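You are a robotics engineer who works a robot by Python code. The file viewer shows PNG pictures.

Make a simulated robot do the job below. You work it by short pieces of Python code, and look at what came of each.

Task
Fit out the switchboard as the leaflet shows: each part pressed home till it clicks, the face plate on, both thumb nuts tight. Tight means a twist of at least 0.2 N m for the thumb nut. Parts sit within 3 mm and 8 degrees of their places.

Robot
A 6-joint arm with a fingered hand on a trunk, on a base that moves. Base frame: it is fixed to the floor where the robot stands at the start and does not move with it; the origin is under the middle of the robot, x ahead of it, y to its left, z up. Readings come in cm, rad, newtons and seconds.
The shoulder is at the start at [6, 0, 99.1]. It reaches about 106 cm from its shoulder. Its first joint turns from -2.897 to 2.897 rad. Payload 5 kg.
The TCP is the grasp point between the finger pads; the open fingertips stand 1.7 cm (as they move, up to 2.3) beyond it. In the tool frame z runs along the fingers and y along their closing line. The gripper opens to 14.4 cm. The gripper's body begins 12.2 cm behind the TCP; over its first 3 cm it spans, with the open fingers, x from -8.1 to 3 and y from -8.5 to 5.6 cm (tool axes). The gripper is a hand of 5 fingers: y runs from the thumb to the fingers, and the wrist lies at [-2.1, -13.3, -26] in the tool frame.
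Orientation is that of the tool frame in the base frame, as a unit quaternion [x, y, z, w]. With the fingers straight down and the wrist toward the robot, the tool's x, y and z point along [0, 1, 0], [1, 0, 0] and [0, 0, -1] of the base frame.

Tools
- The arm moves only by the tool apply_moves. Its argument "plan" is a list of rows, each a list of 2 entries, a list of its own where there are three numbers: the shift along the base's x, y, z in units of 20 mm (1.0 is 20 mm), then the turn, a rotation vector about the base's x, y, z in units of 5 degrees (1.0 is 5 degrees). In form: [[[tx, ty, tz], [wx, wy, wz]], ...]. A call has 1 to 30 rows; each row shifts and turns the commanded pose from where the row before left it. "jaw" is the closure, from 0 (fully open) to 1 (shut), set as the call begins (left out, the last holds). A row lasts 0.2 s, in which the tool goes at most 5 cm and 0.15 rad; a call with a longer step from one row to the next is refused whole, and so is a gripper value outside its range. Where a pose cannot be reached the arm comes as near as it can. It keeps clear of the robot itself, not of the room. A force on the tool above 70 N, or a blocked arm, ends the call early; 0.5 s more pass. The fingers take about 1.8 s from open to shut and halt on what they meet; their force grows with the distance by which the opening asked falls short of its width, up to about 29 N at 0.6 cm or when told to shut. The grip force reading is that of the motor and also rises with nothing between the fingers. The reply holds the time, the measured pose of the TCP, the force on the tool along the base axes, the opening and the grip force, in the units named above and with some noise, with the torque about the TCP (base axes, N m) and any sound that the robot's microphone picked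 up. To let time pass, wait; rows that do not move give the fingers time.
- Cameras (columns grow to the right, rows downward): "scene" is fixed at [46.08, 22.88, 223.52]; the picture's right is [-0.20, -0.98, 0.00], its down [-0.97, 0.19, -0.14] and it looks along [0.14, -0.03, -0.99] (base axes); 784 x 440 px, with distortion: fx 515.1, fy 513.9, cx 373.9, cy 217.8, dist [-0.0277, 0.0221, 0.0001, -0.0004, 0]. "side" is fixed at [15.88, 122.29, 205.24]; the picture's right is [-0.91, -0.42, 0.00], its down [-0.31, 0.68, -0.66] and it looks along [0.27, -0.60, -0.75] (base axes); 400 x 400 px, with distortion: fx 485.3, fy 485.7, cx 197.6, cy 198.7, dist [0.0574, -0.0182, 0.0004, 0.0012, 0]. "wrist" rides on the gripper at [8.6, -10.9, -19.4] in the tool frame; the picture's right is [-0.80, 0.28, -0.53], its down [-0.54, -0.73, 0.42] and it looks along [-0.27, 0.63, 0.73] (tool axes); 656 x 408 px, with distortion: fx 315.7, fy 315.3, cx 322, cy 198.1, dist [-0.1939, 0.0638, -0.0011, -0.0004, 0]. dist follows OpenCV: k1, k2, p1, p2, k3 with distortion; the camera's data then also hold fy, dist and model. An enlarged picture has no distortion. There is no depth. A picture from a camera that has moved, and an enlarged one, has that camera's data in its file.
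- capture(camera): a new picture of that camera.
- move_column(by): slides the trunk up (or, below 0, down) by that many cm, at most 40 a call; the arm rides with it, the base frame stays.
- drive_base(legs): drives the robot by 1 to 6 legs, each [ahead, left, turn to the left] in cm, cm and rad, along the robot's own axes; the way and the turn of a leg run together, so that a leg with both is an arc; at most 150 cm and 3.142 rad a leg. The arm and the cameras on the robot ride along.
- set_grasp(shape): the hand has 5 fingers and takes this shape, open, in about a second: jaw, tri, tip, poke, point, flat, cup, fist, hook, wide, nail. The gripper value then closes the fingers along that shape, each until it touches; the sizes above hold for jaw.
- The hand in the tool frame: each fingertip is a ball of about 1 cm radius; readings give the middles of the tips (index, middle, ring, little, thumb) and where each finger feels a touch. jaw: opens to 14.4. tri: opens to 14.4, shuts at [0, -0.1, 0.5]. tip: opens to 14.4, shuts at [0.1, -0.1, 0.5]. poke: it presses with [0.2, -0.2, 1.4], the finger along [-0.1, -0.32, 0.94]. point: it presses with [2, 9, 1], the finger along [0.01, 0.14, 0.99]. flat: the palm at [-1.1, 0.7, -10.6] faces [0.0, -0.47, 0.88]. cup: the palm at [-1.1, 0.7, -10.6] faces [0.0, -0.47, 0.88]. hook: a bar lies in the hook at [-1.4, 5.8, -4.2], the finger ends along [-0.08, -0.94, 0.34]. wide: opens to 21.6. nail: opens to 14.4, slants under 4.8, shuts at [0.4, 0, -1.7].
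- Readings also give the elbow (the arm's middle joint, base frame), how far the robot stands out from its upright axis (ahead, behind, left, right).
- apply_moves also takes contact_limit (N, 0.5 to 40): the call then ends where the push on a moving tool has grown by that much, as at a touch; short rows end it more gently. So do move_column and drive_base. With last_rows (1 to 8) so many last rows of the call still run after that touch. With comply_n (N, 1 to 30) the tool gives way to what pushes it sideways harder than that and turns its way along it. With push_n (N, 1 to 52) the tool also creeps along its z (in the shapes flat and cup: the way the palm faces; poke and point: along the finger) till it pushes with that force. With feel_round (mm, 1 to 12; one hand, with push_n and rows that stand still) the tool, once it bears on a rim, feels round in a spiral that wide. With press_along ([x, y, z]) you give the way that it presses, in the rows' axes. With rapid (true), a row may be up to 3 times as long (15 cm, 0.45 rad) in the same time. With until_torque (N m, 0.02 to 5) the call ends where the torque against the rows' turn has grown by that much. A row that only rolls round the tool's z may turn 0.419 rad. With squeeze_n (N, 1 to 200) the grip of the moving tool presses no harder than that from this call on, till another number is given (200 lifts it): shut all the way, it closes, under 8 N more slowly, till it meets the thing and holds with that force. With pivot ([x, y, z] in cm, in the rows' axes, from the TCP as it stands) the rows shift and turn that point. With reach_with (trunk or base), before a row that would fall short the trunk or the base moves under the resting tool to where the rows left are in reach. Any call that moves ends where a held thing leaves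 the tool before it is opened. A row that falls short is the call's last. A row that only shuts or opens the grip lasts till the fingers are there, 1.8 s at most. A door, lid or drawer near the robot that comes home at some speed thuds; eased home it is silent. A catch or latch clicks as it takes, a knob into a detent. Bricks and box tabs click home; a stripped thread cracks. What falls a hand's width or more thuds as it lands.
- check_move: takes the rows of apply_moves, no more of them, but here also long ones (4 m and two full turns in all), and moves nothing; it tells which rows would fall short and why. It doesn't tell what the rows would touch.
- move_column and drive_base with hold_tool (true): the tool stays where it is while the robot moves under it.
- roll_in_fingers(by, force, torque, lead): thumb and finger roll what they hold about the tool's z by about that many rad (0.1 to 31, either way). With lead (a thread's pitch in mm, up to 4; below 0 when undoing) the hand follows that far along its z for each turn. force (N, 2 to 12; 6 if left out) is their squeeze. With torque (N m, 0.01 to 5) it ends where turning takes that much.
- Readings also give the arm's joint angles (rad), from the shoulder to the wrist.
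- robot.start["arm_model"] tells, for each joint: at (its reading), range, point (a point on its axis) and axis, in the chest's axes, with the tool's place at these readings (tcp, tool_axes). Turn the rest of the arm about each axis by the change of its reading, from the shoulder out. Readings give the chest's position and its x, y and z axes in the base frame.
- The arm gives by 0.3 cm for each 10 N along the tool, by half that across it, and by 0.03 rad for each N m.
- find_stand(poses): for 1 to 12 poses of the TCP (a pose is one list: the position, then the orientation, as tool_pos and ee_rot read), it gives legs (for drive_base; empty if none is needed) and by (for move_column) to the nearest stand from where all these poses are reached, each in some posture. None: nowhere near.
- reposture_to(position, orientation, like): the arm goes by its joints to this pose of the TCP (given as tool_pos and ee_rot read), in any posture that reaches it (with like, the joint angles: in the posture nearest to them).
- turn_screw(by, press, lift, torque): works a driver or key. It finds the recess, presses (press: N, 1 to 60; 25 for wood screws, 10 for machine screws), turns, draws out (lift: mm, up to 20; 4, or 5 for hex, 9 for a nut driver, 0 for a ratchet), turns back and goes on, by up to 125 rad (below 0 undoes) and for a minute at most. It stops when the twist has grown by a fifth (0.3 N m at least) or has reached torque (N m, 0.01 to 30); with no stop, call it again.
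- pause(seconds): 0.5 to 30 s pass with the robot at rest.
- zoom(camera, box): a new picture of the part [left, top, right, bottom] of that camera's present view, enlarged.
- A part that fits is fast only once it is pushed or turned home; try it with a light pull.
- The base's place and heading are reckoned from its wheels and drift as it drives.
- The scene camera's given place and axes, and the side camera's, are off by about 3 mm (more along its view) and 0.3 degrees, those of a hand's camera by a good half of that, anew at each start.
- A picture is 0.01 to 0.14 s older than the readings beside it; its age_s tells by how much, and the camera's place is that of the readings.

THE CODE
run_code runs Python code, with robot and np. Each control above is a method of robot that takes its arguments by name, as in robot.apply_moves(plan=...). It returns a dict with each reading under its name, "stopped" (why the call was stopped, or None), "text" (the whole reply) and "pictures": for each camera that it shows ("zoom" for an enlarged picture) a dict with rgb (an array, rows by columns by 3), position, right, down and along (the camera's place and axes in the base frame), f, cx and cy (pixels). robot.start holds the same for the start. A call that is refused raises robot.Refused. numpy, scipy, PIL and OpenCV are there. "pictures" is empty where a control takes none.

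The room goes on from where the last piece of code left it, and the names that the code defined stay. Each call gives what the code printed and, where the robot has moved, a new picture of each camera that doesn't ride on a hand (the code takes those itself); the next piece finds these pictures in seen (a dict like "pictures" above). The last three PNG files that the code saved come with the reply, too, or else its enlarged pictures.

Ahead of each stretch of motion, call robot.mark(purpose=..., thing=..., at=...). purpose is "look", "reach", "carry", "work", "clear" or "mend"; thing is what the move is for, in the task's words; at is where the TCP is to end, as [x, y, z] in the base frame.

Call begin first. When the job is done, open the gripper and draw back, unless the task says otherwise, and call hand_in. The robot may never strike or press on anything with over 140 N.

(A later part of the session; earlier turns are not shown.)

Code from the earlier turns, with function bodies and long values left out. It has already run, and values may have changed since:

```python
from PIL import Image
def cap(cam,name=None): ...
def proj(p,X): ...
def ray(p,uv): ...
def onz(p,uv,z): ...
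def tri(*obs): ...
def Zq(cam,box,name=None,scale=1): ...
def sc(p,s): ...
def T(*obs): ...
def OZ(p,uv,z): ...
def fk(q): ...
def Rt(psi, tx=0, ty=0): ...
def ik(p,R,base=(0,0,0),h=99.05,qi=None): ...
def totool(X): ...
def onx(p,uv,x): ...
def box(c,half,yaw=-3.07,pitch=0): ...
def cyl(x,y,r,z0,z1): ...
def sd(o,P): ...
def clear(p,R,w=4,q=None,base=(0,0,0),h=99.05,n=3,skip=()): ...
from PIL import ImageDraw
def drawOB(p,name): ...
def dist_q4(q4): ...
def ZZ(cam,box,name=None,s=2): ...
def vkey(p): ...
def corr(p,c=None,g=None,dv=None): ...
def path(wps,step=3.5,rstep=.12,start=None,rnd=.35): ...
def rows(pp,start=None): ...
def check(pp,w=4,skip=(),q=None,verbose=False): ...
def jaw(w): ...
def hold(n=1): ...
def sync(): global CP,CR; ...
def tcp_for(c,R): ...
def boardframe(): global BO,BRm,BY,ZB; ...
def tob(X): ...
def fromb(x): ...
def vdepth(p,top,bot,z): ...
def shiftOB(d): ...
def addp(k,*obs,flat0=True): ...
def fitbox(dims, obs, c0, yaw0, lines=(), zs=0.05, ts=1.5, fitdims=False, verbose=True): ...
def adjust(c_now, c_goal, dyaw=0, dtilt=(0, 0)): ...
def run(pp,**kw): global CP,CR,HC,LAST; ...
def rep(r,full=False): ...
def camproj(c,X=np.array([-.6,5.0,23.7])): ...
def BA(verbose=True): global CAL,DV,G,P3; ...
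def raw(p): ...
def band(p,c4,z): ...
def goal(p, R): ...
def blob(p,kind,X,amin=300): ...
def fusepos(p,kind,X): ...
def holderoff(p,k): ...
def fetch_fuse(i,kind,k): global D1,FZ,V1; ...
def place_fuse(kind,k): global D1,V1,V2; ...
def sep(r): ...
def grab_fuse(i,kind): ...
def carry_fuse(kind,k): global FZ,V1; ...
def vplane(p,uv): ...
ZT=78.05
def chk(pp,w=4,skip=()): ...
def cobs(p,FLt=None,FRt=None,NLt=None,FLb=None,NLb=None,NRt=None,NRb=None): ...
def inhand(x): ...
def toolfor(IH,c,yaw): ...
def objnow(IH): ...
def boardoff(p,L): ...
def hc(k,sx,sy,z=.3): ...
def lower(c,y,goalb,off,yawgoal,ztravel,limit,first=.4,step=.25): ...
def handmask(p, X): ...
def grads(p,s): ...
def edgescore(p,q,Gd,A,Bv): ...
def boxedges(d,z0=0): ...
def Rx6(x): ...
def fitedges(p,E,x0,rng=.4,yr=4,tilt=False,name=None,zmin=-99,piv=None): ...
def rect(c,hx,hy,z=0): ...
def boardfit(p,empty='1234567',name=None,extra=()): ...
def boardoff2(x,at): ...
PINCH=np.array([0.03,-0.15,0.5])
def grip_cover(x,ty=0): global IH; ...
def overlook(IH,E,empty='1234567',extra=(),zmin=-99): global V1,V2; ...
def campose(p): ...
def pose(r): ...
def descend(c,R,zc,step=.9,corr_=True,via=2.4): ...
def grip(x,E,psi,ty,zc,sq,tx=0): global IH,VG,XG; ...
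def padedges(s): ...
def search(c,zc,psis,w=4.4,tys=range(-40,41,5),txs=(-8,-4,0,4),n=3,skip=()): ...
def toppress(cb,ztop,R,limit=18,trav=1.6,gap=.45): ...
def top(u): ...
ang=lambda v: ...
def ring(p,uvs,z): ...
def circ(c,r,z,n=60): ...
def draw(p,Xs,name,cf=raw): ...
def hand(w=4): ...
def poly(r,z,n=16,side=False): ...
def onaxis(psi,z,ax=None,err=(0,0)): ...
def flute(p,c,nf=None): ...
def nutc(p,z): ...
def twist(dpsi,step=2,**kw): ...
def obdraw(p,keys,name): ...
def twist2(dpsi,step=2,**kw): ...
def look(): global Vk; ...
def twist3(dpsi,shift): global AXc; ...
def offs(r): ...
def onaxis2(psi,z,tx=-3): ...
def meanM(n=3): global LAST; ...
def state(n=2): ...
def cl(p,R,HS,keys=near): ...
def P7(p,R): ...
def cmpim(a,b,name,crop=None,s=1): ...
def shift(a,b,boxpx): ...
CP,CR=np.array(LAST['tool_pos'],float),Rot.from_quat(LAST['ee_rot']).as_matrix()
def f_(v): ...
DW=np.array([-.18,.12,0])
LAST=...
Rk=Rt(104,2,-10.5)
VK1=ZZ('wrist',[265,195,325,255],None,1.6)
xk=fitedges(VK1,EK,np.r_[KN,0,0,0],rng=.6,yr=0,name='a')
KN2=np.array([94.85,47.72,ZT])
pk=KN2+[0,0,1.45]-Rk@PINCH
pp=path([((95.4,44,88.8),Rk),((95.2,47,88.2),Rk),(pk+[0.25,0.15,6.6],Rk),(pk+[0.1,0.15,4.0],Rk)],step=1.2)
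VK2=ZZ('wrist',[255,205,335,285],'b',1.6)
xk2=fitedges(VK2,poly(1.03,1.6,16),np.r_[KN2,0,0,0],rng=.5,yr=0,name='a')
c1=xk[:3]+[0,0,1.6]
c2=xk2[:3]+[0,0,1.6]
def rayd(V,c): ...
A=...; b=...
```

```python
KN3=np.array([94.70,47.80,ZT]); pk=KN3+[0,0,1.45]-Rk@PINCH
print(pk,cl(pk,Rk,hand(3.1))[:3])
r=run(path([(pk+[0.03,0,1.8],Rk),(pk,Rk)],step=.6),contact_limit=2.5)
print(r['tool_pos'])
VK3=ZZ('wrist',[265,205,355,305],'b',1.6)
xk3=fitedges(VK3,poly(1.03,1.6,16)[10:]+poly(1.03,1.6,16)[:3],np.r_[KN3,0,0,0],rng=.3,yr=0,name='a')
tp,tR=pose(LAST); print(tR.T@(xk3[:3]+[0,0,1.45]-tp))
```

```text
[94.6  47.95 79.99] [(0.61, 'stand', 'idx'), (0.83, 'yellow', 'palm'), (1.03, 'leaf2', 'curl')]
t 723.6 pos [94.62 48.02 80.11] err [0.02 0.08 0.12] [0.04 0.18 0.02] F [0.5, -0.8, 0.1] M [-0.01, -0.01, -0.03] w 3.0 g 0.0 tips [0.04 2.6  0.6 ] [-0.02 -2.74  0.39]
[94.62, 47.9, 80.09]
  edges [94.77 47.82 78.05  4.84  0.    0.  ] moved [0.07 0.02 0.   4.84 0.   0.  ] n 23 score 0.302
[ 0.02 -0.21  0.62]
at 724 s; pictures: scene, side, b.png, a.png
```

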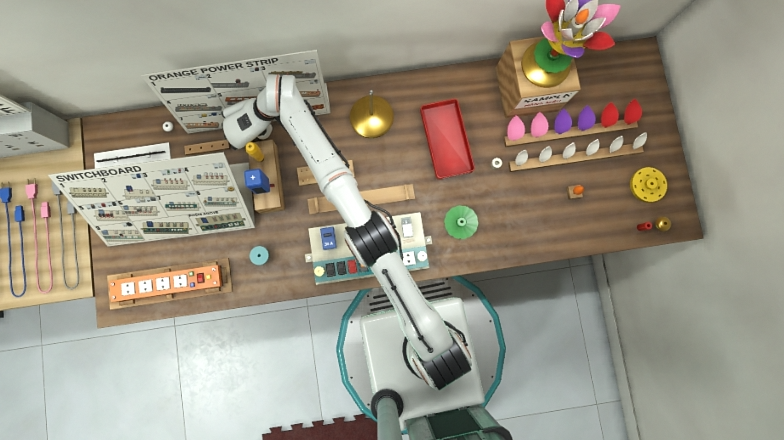

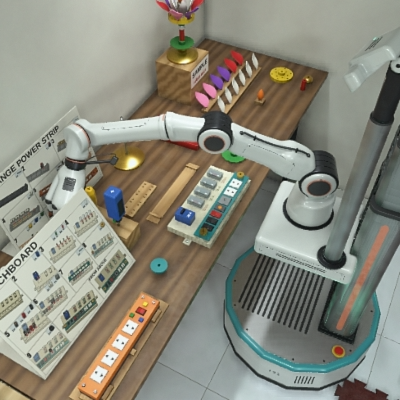

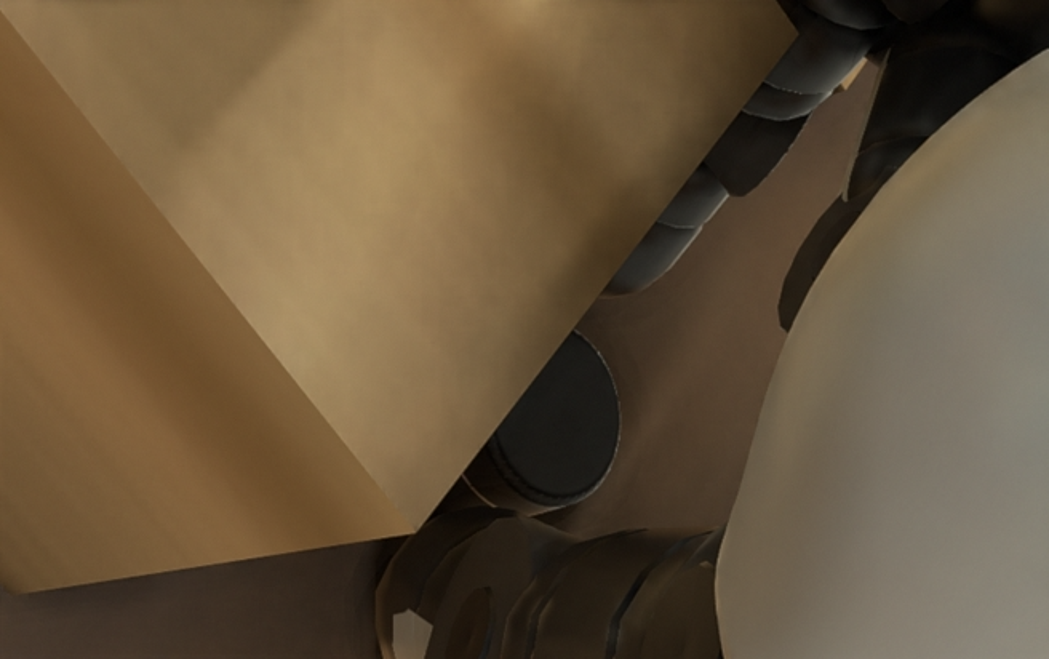

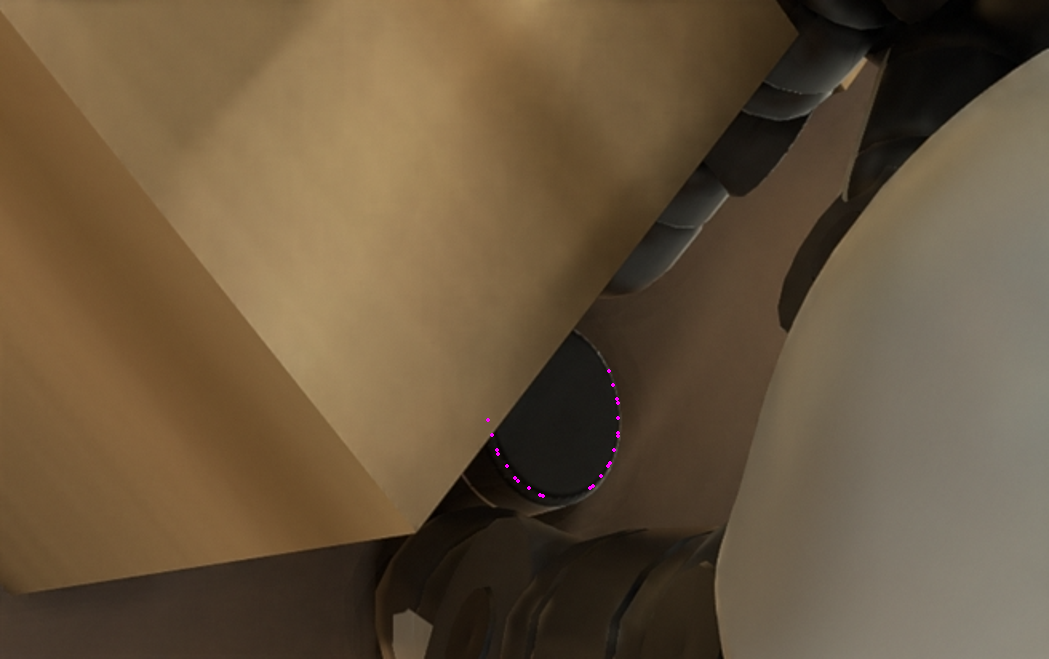

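```python
r=run(path([(CP+[0.02,0,-0.45],Rk)],step=.12),contact_limit=1.5)
print(r['tool_pos'],CP)
VK4=ZZ('wrist',[265,205,355,305],'b',1.6)
tp,tR=pose(LAST)
xk4=fitedges(VK4,poly(1.03,1.6,16)[10:]+poly(1.03,1.6,16)[:3],np.r_[KN3,0,0,0],rng=.3,yr=0,name='a')
print(tR.T@(xk4[:3]+[0,0,1.3]-tp))
```

```text
t 724.9 pos [94.67 47.89 80.06] err [ 0.06 -0.06  0.15] [-0.05 -0.02  0.05] F [-0.3, -0.4, 0.8] M [0.0, -0.02, -0.02] w 3.26 g 0.1 tips [-0.07  2.51  0.46] [-0.02 -2.74  0.39]
   > stopped in row 4: the force on the tool changed by as much as was asked; the commanded pose now lies on the row's line, as far along as the tool got
[94.64, 47.96, 79.91] [94.6  47.95 79.91]
  edges [94.87 47.72 78.05 -2.25  0.    0.  ] moved [ 0.17 -0.08  0.   -2.25  0.    0.  ] n 27 score 0.292
[-0.02 -0.19  0.73]
at 725 s; pictures: scene, side, b.png, a.png
```

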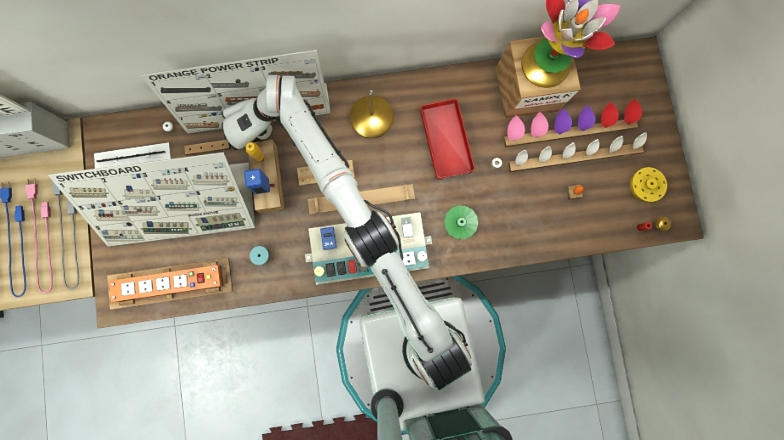

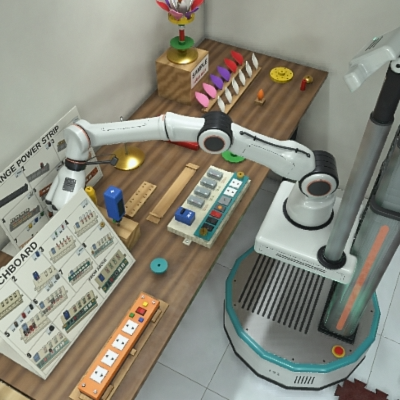

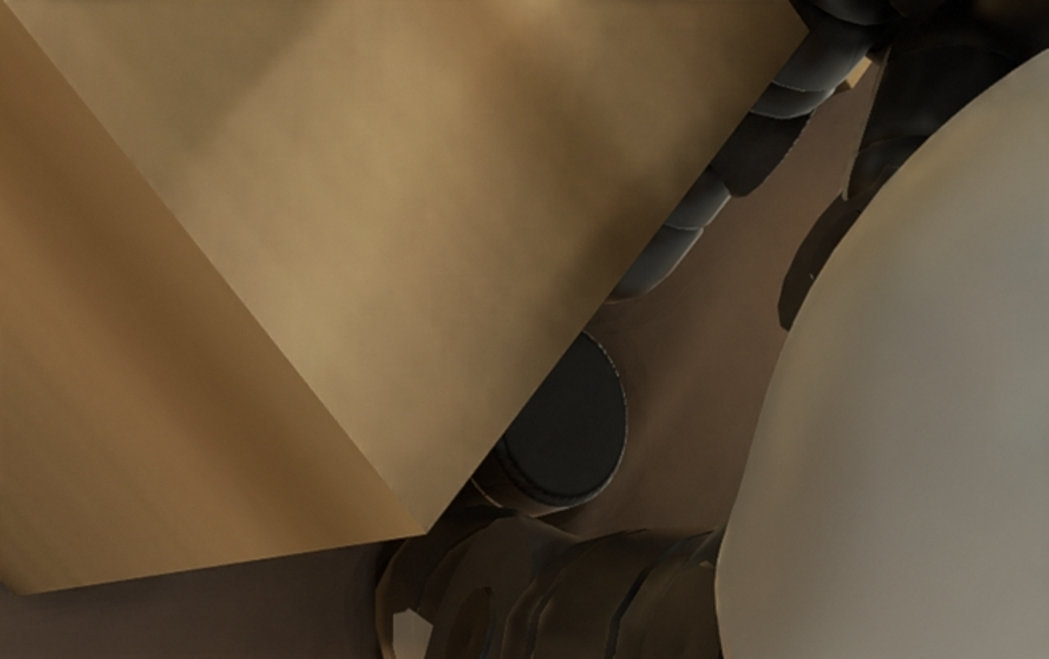

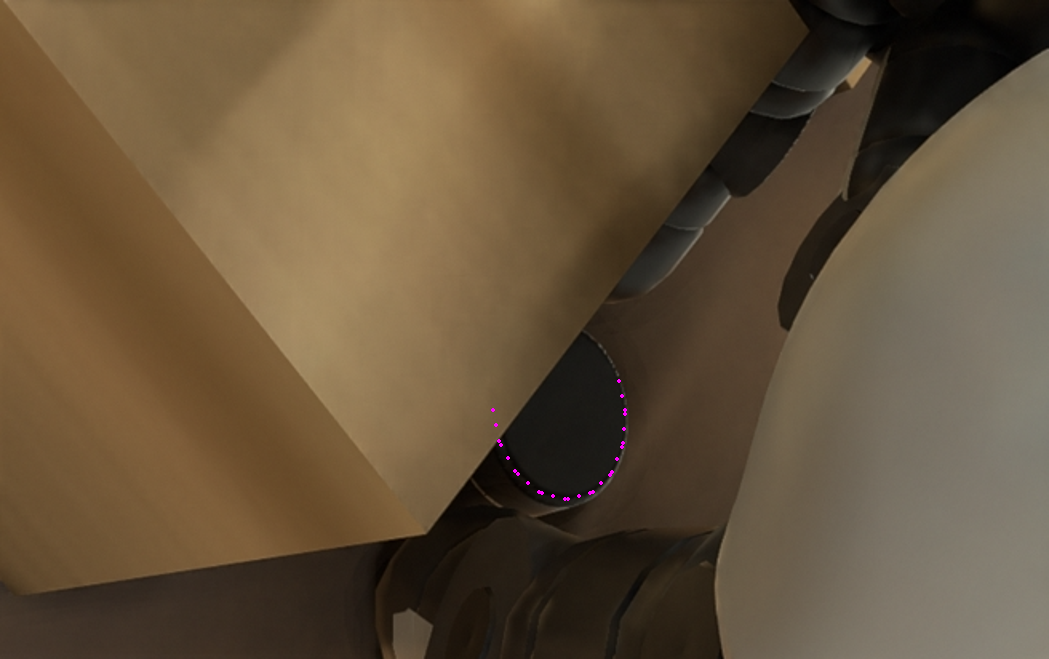

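```python
r=run(path([(CP+[0.02,0,0.04],Rk)])+[(CP+[0.02,0,0.04],Rk)]*4,jaw=1,squeeze_n=5)
print(sep(r))
VK5=ZZ('wrist',[265,205,355,305],'b',1.6)
tp,tR=pose(LAST)
xk5=fitedges(VK5,poly(1.03,1.6,16)[10:]+poly(1.03,1.6,16)[:3],xk4,rng=.3,yr=0,name='a')
print(tR.T@(xk5[:3]+[0,0,1.5]-tp))
```

```text
t 726.8 pos [94.71 48.   80.04] err [0.09 0.05 0.09] [-0.09  0.05  0.01] F [-0.1, 1.0, -0.5] M [0.01, 0.01, -0.01] w 1.68 g 4.8 tips [0.06 1.94 0.64] [-0.02 -1.94  0.43]
   > mean force: [-0.08, 0.09, 0.11]
   > touch: [[0.14, 1.08, 0.64], -, -, -, [0.04, -1.11, 0.48]]
3.88
  edges [94.86 47.86 78.05 -0.14  0.    0.  ] moved [-0.01  0.14  0.    2.1   0.    0.  ] n 7 score 0.332
[-0.02 -0.15  0.51]
at 727 s; pictures: scene, side, b.png, a.png
```

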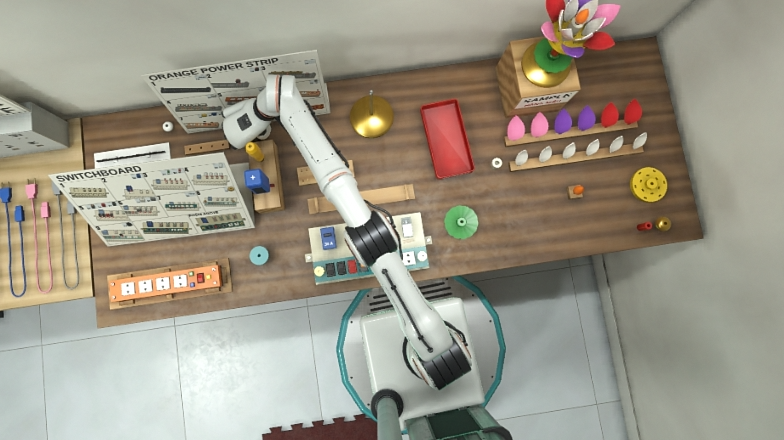

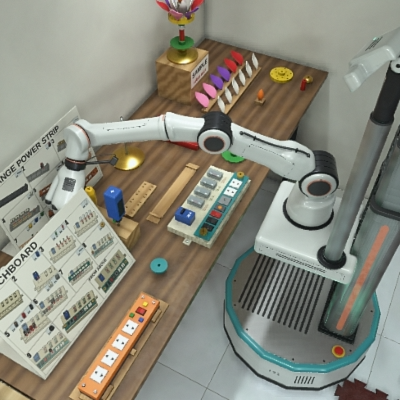

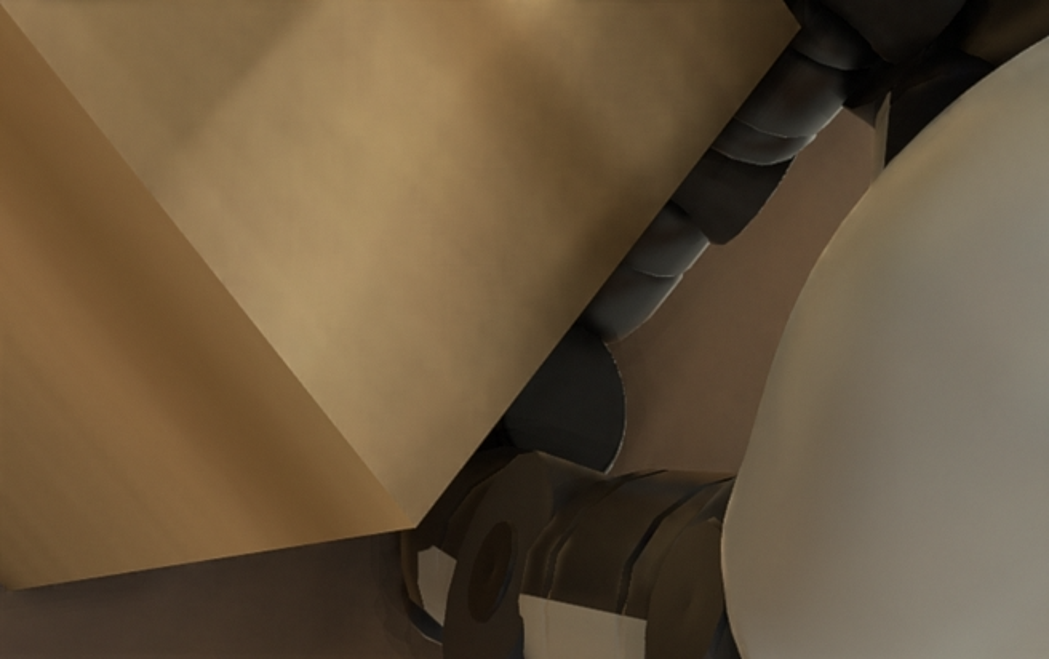

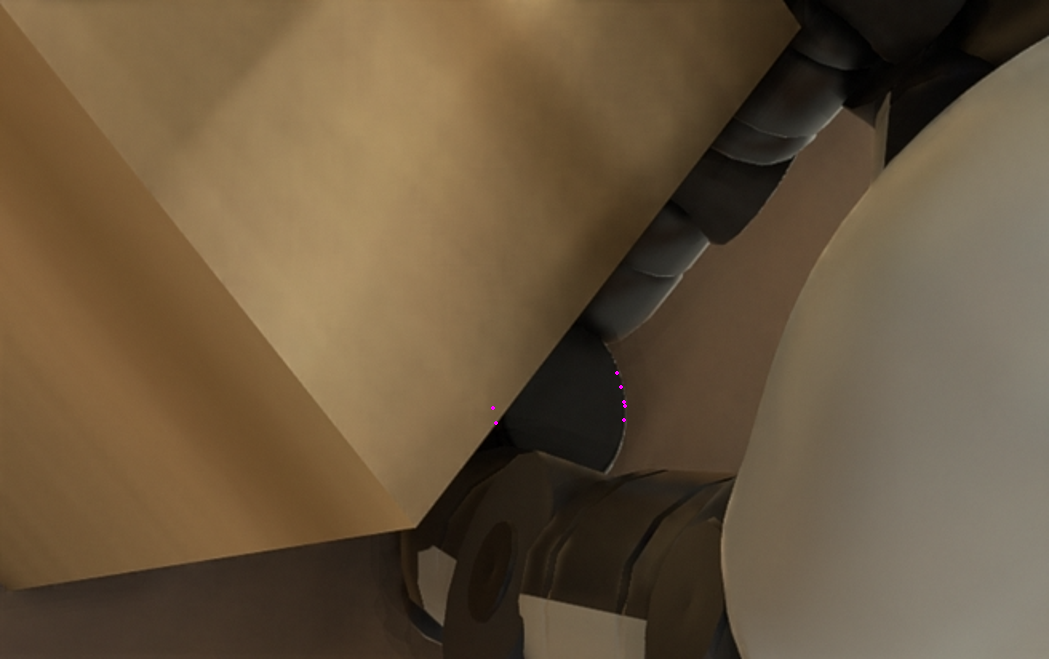

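```python
tp,tR=pose(LAST)
KH=np.array([0.08,-0.03,0.45])  # knob top-centre guess in tool frame
UP=tR.T@np.array([0,0,1.]); print(UP)
sh=fromb([-4.51,-1.61,0])+DW; print(sh)
for psi in(104,112,118):
    Rp=Rt(psi,2,-10.5); ph=np.r_[sh[:2],ZB+0.15+2.55+1.6+1.3]-Rp@KH
    w1=[(CP+[0.1,0.1,4],Rk),(CP+[0.4,0.15,6.8],Rk),((95.2,47,88.3),Rk),((95.4,44,88.8),Rk),((95.1,40,88.9),Rk)]
    w2=[((94.2,36,89),Rk),((90,32,89),Rk),((74,26,89),Rt((104+psi)/2,2,-10.5)),(ph+[5,1,1.8],Rp),(ph,Rp)]
    p1=path(w1,step=1.4); p2=path(w2,step=3.0,start=w1[-1])
    print(psi,len(p1),len(p2),min(cl(p,R,hand(1.7))[0] for p,R in p1))
    chk(p1[1::2]+p2+[(ph-[0,0,2.2],Rp)],1.7)
```

```text
[-0.18 -0.04 -0.98]
[52.36 21.05 80.33]
104 13 18 (0.26, 'stand', 'idx')
rows 25 ikerr 0.00 maxdq 0.16 min|q6| 1.34 qend [ 0.08 -0.38  2.54  0.33  1.34 -2.69] [(-0.1, 'sw', 'tip', (52, 21, 84)), (0.3, 'reg', 'tip', (52, 21, 84)), (0.3, 'stand', 'idx', (95, 48, 82)), (0.5, 'sock', 'tip', (52, 21, 84))]
every row is in reach
112 13 18 (0.26, 'stand', 'idx')
rows 25 ikerr 0.00 maxdq 0.16 min|q6| 1.42 qend [ 0.07 -0.32  2.5   0.27  1.42 -2.82] [(-0.0, 'sw', 'tip', (52, 21, 84)), (0.3, 'reg', 'tip', (52, 21, 84)), (0.3, 'stand', 'idx', (95, 48, 82)), (0.5, 'sock', 'tip', (52, 21, 84))]
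every row is in reach
118 13 18 (0.26, 'stand', 'idx')
rows 25 ikerr 0.00 maxdq 0.16 min|q6| 1.46 qend [ 0.05 -0.28  2.46  0.22  1.47 -2.9 ] [(0.1, 'sw', 'tip', (52, 21, 84)), (0.3, 'reg', 'tip', (52, 21, 84)), (0.3, 'stand', 'idx', (95, 48, 82)), (0.6, 'plate', 'tip', (52, 21, 84))]
every row is in reach
at 727 s; pictures: scene, side
```

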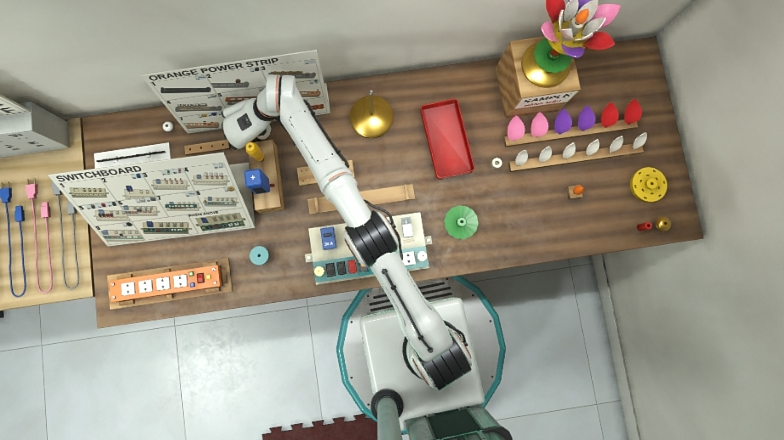

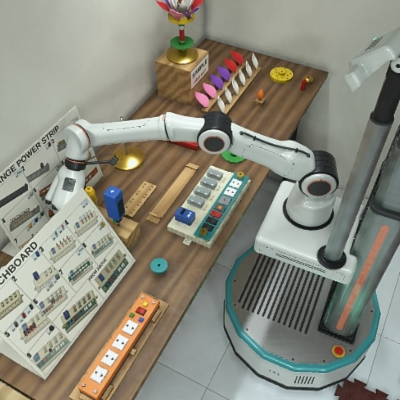

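```python
robot.mark(purpose='carry',thing='knob',at=[52.3,21.1,84.3])
w1=[(CP+[0.45,0,2.5],Rk),(CP+[0.7,0,5.5],Rk),((95.4,47,88.4),Rk),((95.45,44,88.8),Rk),((95.1,40,88.9),Rk)]
p1=path(w1,step=1.3)
for p,R in p1: print(p,cl(p,R,hand(1.7))[:3])
r=run(p1,contact_limit=3.5); print(sep(r))
VK6=ZZ('wrist',[265,205,355,305],'b',1.6)
```

```text
[94.73 47.95 80.54] [(0.28, 'stand', 'idx'), (0.96, 'yellow', 'palm'), (0.99, 'leaf2', 'curl')]
[94.95 47.95 81.73] [(0.39, 'stand', 'idx'), (0.99, 'leaf2', 'curl'), (1.17, 'yellow', 'palm')]
[95.11 47.95 82.92] [(0.62, 'stand', 'idx'), (1.03, 'leaf2', 'curl'), (1.33, 'yellow', 'palm')]
[95.21 47.95 84.13] [(0.95, 'stand', 'idx'), (1.14, 'leaf2', 'curl'), (1.42, 'yellow', 'palm')]
[95.31 47.95 85.33] [(1.26, 'leaf2', 'curl'), (1.47, 'stand', 'idx'), (1.52, 'yellow', 'palm')]
[95.35 47.61 86.49] [(1.4, 'leaf2', 'curl'), (1.69, 'yellow', 'palm'), (2.08, 'stand', 'tip')]
[95.38 47.25 87.63] [(1.56, 'leaf2', 'curl'), (1.94, 'yellow', 'palm'), (2.7, 'stand', 'tip')]
[95.41 46.6  88.45] [(1.64, 'leaf2', 'curl'), (1.94, 'yellow', 'palm'), (3.23, 'stand', 'tip')]
[95.43 45.4  88.61] [(1.58, 'leaf2', 'curl'), (1.61, 'yellow', 'palm'), (3.4, 'stand', 'tip')]
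[95.45 44.21 88.77] [(1.53, 'leaf2', 'curl'), (1.54, 'yellow', 'palm'), (3.56, 'stand', 'tip')]
[95.36 43.01 88.82] [(1.56, 'leaf2', 'curl'), (1.58, 'yellow', 'palm'), (3.58, 'stand', 'tip')]
[95.26 41.8  88.85] [(1.6, 'leaf2', 'curl'), (1.78, 'yellow', 'idx'), (3.57, 'stand', 'tip')]
[95.15 40.6  88.88] [(1.65, 'leaf2', 'curl'), (2.02, 'yellow', 'idx'), (3.56, 'stand', 'tip')]
[95.1 40.  88.9] [(1.67, 'leaf2', 'curl'), (2.24, 'yellow', 'idx'), (3.56, 'stand', 'tip')]
t 733.5 pos [95.1  39.97 88.99] err [ 0.   -0.03  0.09] [0.02 0.08 0.07] F [0.3, 0.0, 0.2] M [0.01, -0.02, -0.01] w 1.72 g 5.0 tips [0.06 1.94 0.64] [ 0.12 -2.06  0.45]
   > touch: [[0.18, 1.1, 0.71], -, -, -, [0.12, -1.15, 0.51]]
4.0
at 734 s; pictures: scene, side, b.png
```

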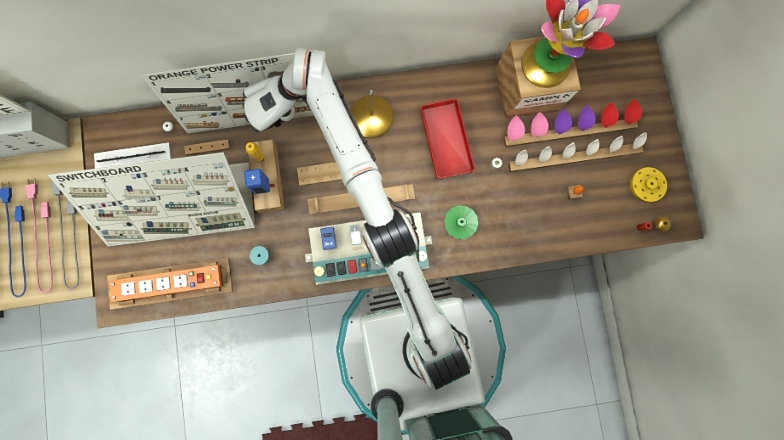

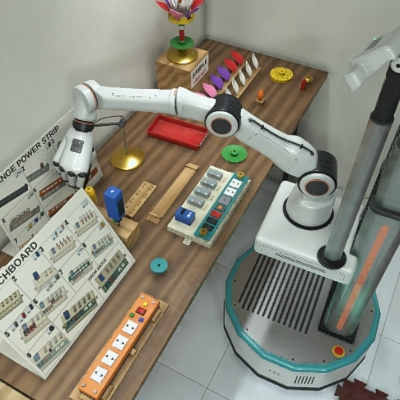

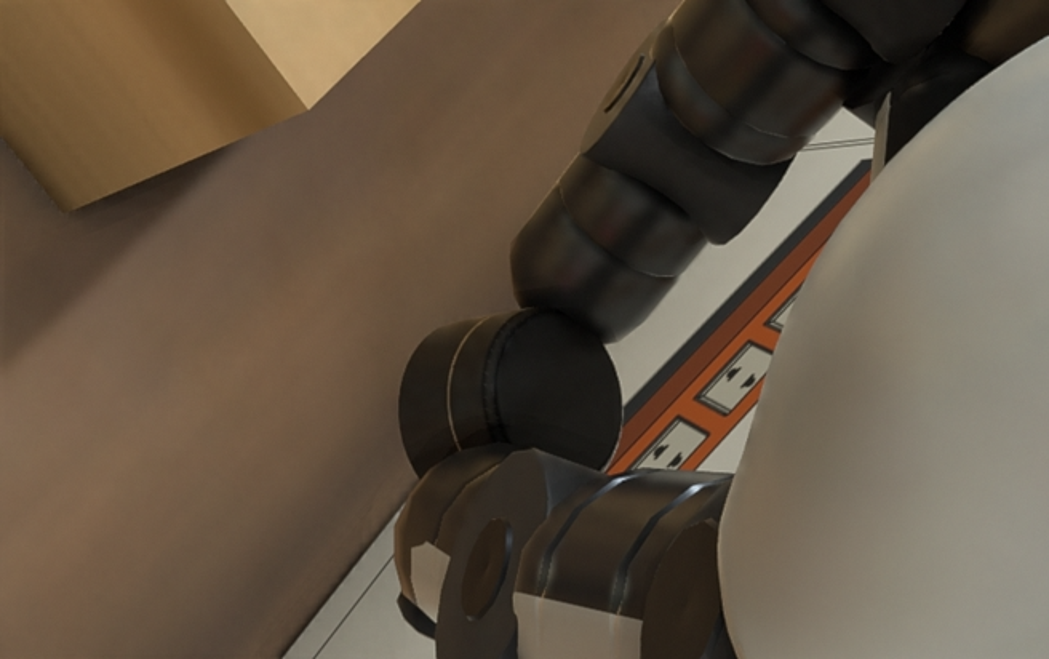

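```python
Rp=Rt(112,2,-10.5); KH=np.array([0.08,-0.05,0.45])
ph=np.r_[sh[:2],ZB+0.15+2.55+1.6+2.6]-Rp@KH; print(ph)
w2=[((94.2,36,89),Rk),((90,32,89),Rk),((74,26,89),Rt(108,2,-10.5)),(ph+[5,1,1.0],Rp),(ph,Rp)]
p2=path(w2,step=2.8)
if chk(p2,1.7):
    r=run(p2); print(sep(r),r['tool_pos'],r['joint angles'])
    VS1=ZZ('wrist',[245,200,355,320],'a',1.8)
    u=proj(corr(ZZ('side',[0,0,400,400],None,1)),np.array([np.r_[sh[:2],84.5]]))[0]*400/ZZ('side',[0,0,400,400],None,1)['rgb'].shape[1]; print(u)
    VS2=ZZ('side',[u[0]-20,u[1]-20,u[0]+20,u[1]+20],'b',2)
```

```text
[52.33 21.11 87.68]
rows 19 ikerr 0.00 maxdq 0.16 min|q6| 1.43 qend [ 0.06 -0.37  2.45  0.21  1.52 -2.79] [(1.9, 'leaf2', 'curl', (95, 39, 89)), (2.8, 'yellow', 'idx', (95, 39, 89)), (3.3, 'sw', 'tip', (52, 21, 88)), (3.4, 'shaft', 'tip', (52, 21, 88))]
every row is in reach
t 738.5 pos [52.33 21.24 87.79] err [-0.    0.13  0.11] [-0.04  0.14  0.39] F [0.2, 0.0, 1.0] M [0.02, 0.03, 0.0] w 1.53 g 5.2 tips [0.06 1.94 0.64] [-0.01 -1.98  0.47]
   > touch: [[0.08, 1.08, 0.71], -, -, -, [0.02, -1.1, 0.49]]
3.92 [52.41, 21.13, 87.67] [0.059, -0.367, 0.0, 2.44, 0.204, 1.524, -2.782]
[225.78 195.65]
at 739 s; pictures: scene, side, a.png, b.png
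```

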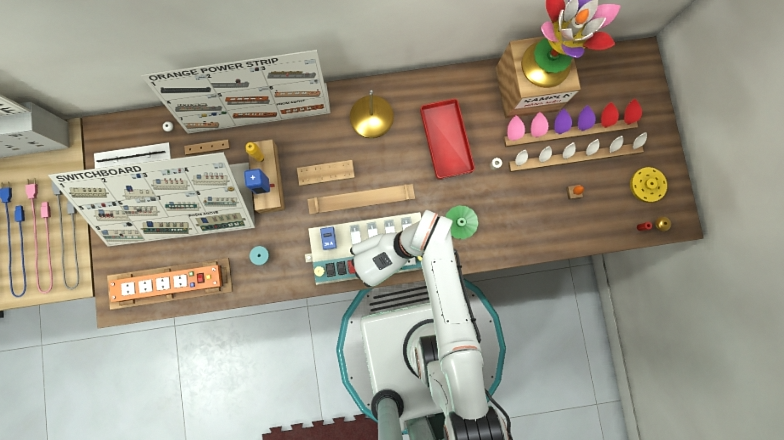

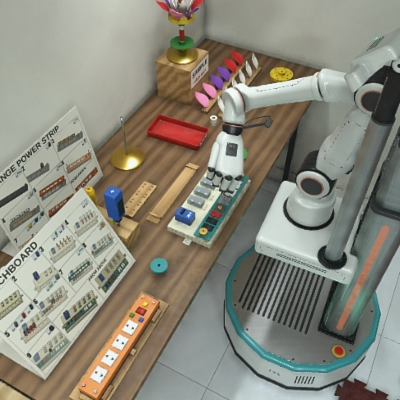

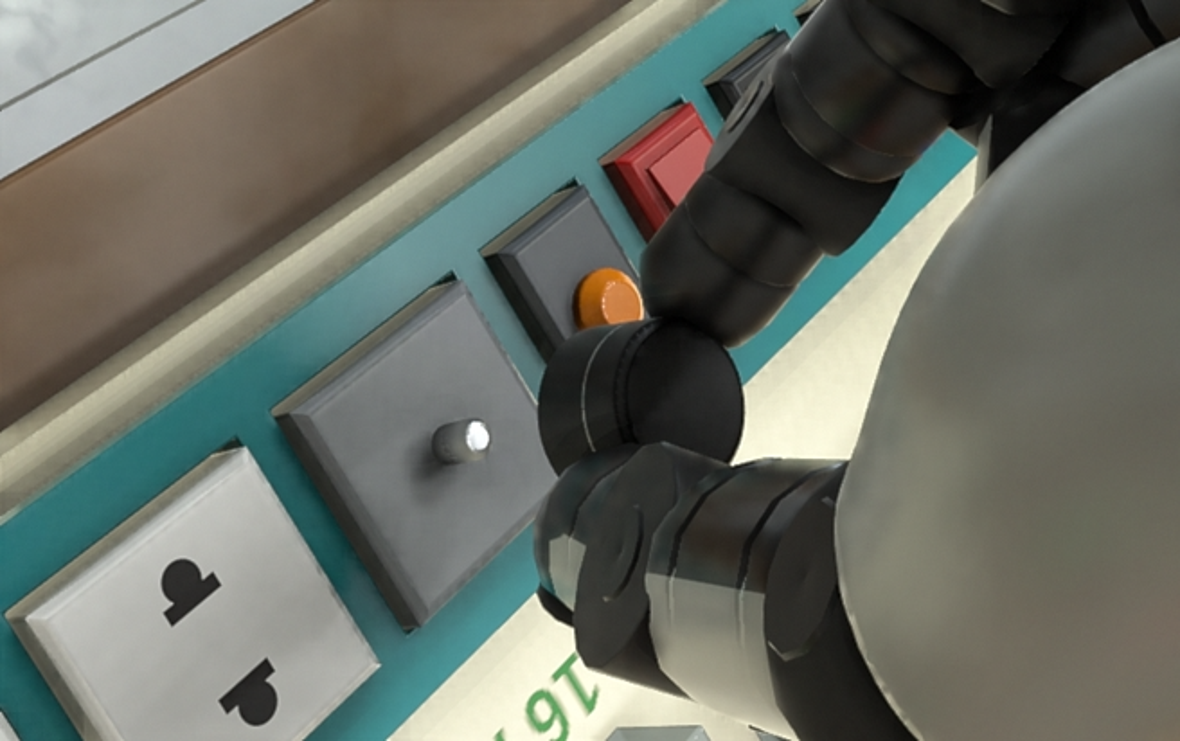

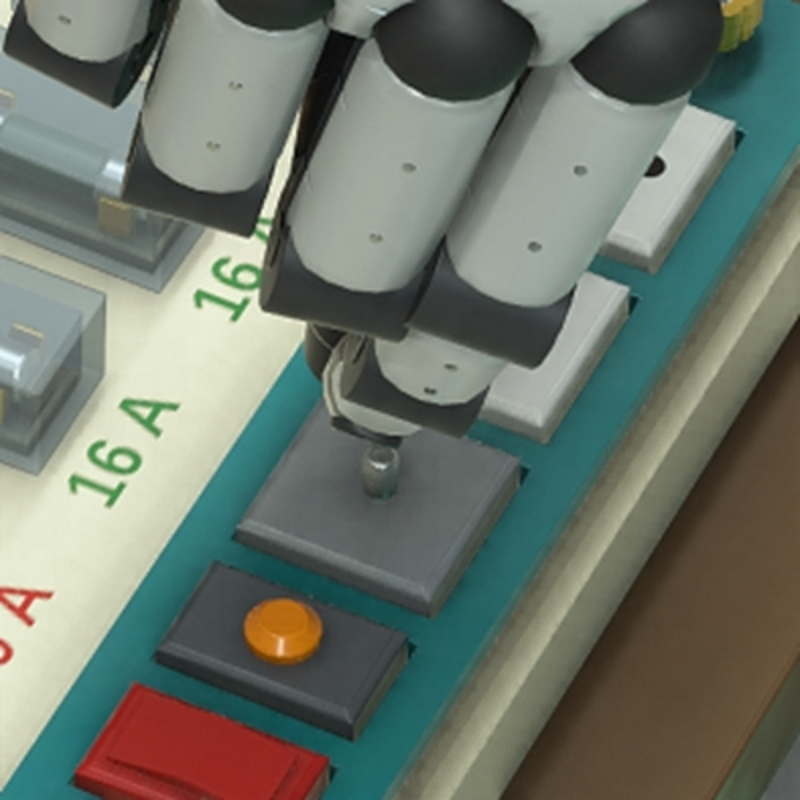

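```python
VS3=ZZ('wrist',[280,240,350,290],None,2.0)
Image.fromarray((255*(VS3['rgb']/255.)**.55).astype(np.uint8)).save('a.png')
Image.fromarray((255*(VK1['rgb'][180:500,300:660]/255.)**.55).astype(np.uint8)).resize((1080,960),Image.BICUBIC).save('b.png')
print(VS3['rgb'].shape)
```

```text
(824, 1312, 3)
at 739 s; pictures: a.png, b.png
```

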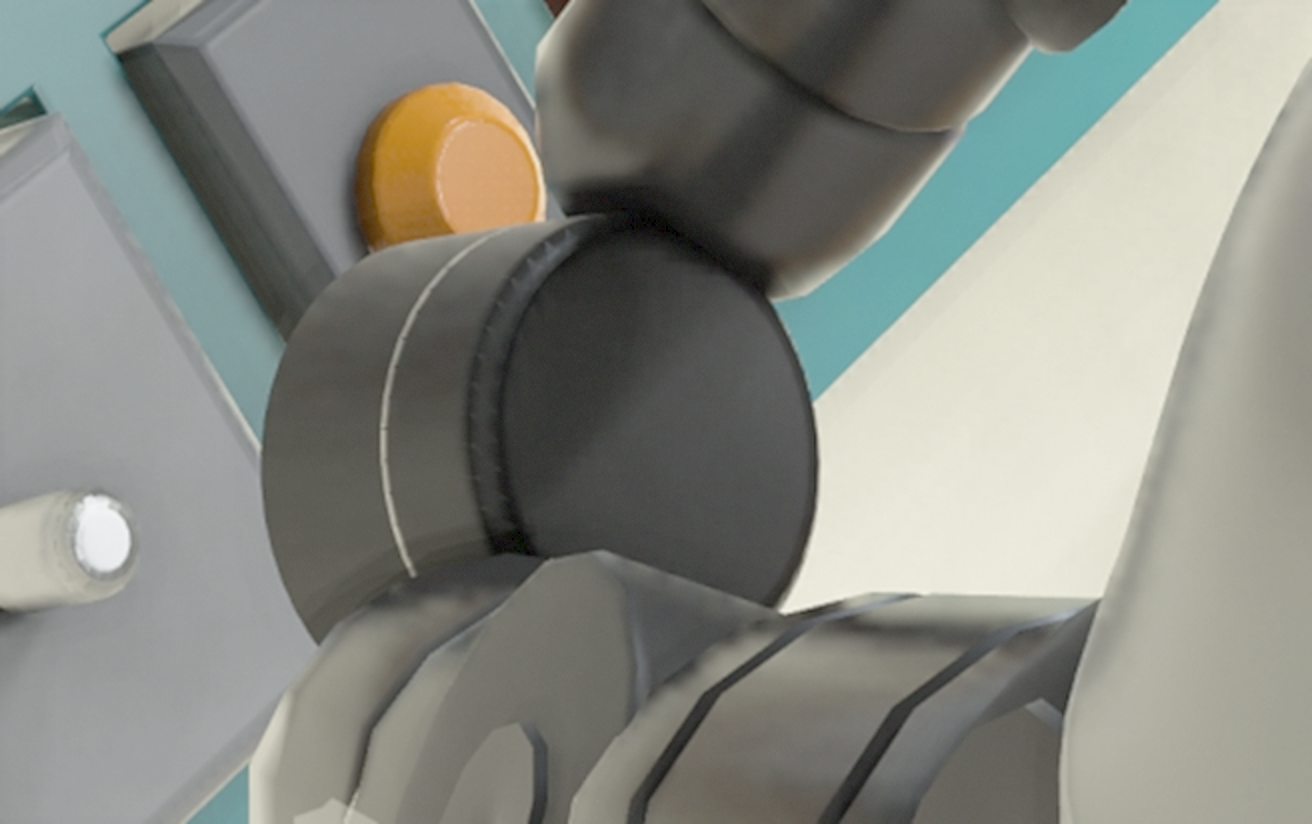

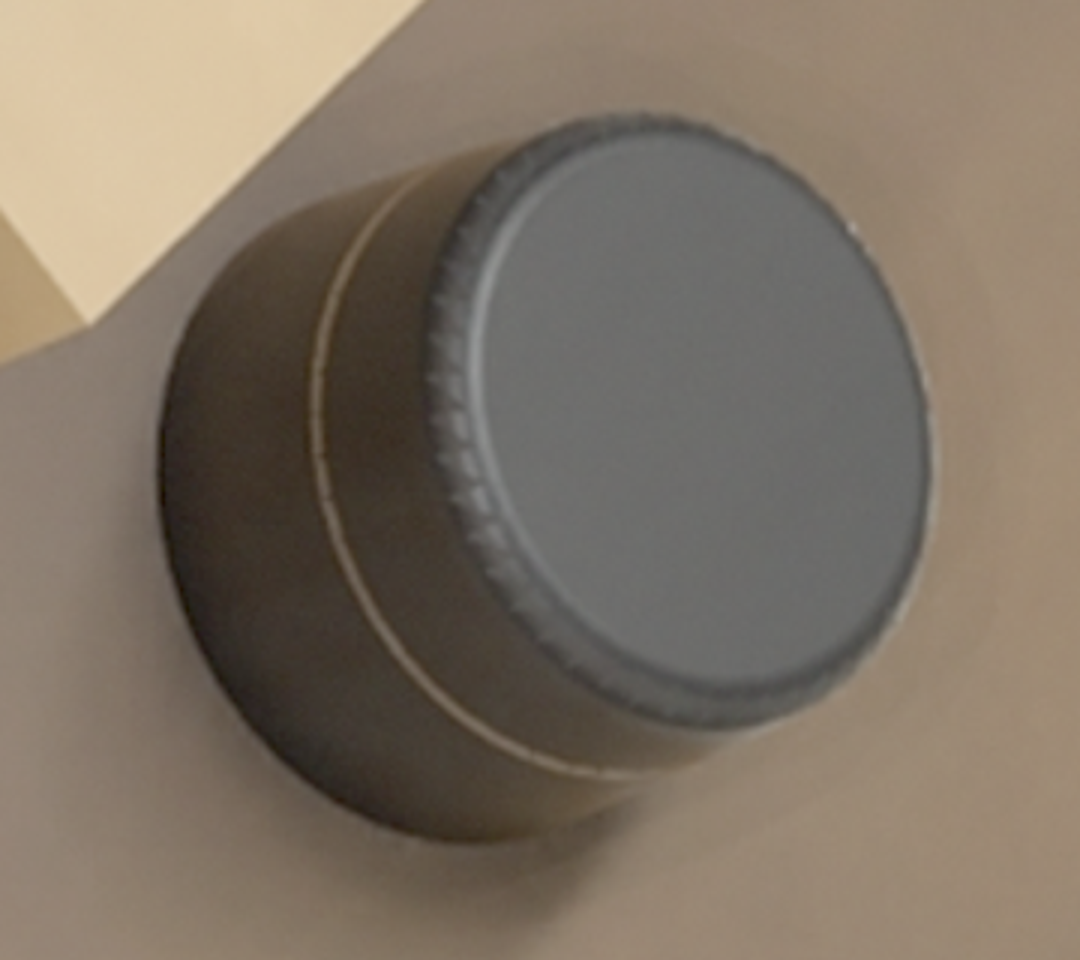

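```python
from scipy.optimize import least_squares
def cv(P): return np.array(P,float)/3+[300,180]
T1={'b':cv([(245,247),(200,305),(168,385),(158,470),(170,570),(210,668),(270,750),(350,812),(450,842),(510,838)]),
    'r':cv([(410,180),(370,225),(335,290),(317,380),(322,480),(350,570),(400,655),(470,725),(550,765),(620,777)]),
    's':cv([(520,150),(470,200),(437,280),(428,370),(440,470),(480,570),(540,650),(620,705),(700,730),(780,718)]),
    'f':cv([(650,112),(750,145),(850,228),(915,355),(935,470),(905,610),(850,680)])}
T2={'b':np.array([(370,255),(320,295),(280,355),(263,430),(264,500),(280,570),(318,643)],float),
    'r':np.array([(490,236),(440,277),(405,335),(386,400),(384,470),(395,530),(414,574)],float),
    's':np.array([(560,228),(510,280),(480,340),(467,420),(473,490),(492,550)],float),
    'f':np.array([(775,308),(800,365),(816,430),(817,490),(803,555),(780,605)],float)}
def rays(V,uv):
    q=raw(V); o=np.array(q['position']); P=np.array([onz(q,u,70.) for u in uv]); d=P-o; return o,d/np.linalg.norm(d,axis=1)[:,None]
RY1={k:rays(VK1,v) for k,v in T1.items()}; RY2={k:rays(VS3,v) for k,v in T2.items()}
def cres(RY,c,ax,G):
    out=[]
    for k,(o,d) in RY.items():
        r_,z_=G[k]; cc=c+ax*z_; t=((cc-o)@ax)/(d@ax); P=o+d*t[:,None]; out+=list(np.linalg.norm(P-cc,axis=1)-r_)
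    return out
tp,tR=pose(LAST)
def unpack(v):
    G={'b':(v[0],0),'r':(v[1],v[2]),'s':(v[3],v[4]),'f':(v[5],v[6])}; ax=np.array([v[12],v[13],1.]); ax/=np.linalg.norm(ax); return G,ax
def F(v,wy=1):
    G,ax=unpack(v); c2=v[9:12]
    top=tR.T@(c2+ax*1.4-tp)
    return cres(RY1,np.r_[v[7:9],ZT],np.array([0,0,1.]),G)+cres(RY2,c2,ax,G)+[wy*(top[1]+0.01)]
v0=np.array([1.2,1.15,.9,1.1,1.5,1.05,1.58,94.85,47.64,*(tp+tR@KH-[0,0,1.55]),0,0])
for wy in(0,1):
    s=least_squares(F,v0,args=(wy,)); G_,ax=unpack(s.x); c2=s.x[9:12]
    print(wy,'rms',np.std(s.fun).round(4),{k:np.round(v,3) for k,v in G_.items()},'bottom',c2,'tilt deg',np.degrees(ax[:2]),'top in tool',tR.T@(c2+ax*1.4-tp))
KB,KAX=c2,ax
for z in(2.45,2.55,2.7,2.85): print(z,onz(raw(VS3),(103,535),ZB+z),onz(raw(VS1),(477.5,436.5),ZB+z))
```

```text
0 rms 0.0057 {'b': array([1.18, 0.  ]), 'r': array([1.14, 0.91]), 's': array([1.09, 1.49]), 'f': array([1.09, 1.49])} bottom [52.42 21.15 85.84] tilt deg [ 1.29 -0.82] top in tool [ 0.03 -0.12  0.56]
1 rms 0.0076 {'b': array([1.18, 0.  ]), 'r': array([1.14, 0.91]), 's': array([1.1, 1.5]), 'f': array([1.08, 1.51])} bottom [52.48 21.28 85.67] tilt deg [ 1.16 -0.93] top in tool [-0.04 -0.02  0.74]
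2.45 [52.35 21.21 82.78] [52.33 21.18 82.78]
2.55 [52.31 21.15 82.88] [52.3  21.12 82.88]
2.7 [52.27 21.05 83.03] [52.25 21.03 83.03]
2.85 [52.22 20.96 83.18] [52.2  20.94 83.18]
at 739 s; pictures: none, as the robot has not moved
```

```python
VS4=ZZ('side',[u[0]-12,u[1]-14,u[0]+12,u[1]+10],None,2.4)
q=corr(VS4)
g=(255*(VS4['rgb']/255.)**.6).astype(np.uint8); Image.fromarray(g).save('b.png')
im=Image.fromarray(g); d=ImageDraw.Draw(im)
a=np.linspace(0,2*np.pi,48)
kb=np.array([52.44,21.19,85.78])
for r_,z_ in((1.18,0),(1.09,1.5)):
    for p_ in proj(q,kb+KAX*z_+np.c_[r_*np.cos(a),r_*np.sin(a),0*a]): d.ellipse([p_[0]-1.5,p_[1]-1.5,p_[0]+1.5,p_[1]+1.5],fill=(255,0,255))
st=np.array([52.285,21.09,82.95])
for r_,z_ in((.2,0),(.3,-.8)):
    for p_ in proj(q,st+np.c_[r_*np.cos(a),r_*np.sin(a),0*a+z_]): d.ellipse([p_[0]-1,p_[1]-1,p_[0]+1,p_[1]+1],fill=(255,255,0))
im.save('a.png'); print(proj(q,np.array([st,st+[-.091,-.042,0]])))
```

```text
[[462.19 676.29]
 [473.53 676.25]]
at 739 s; pictures: b.png, a.png
```

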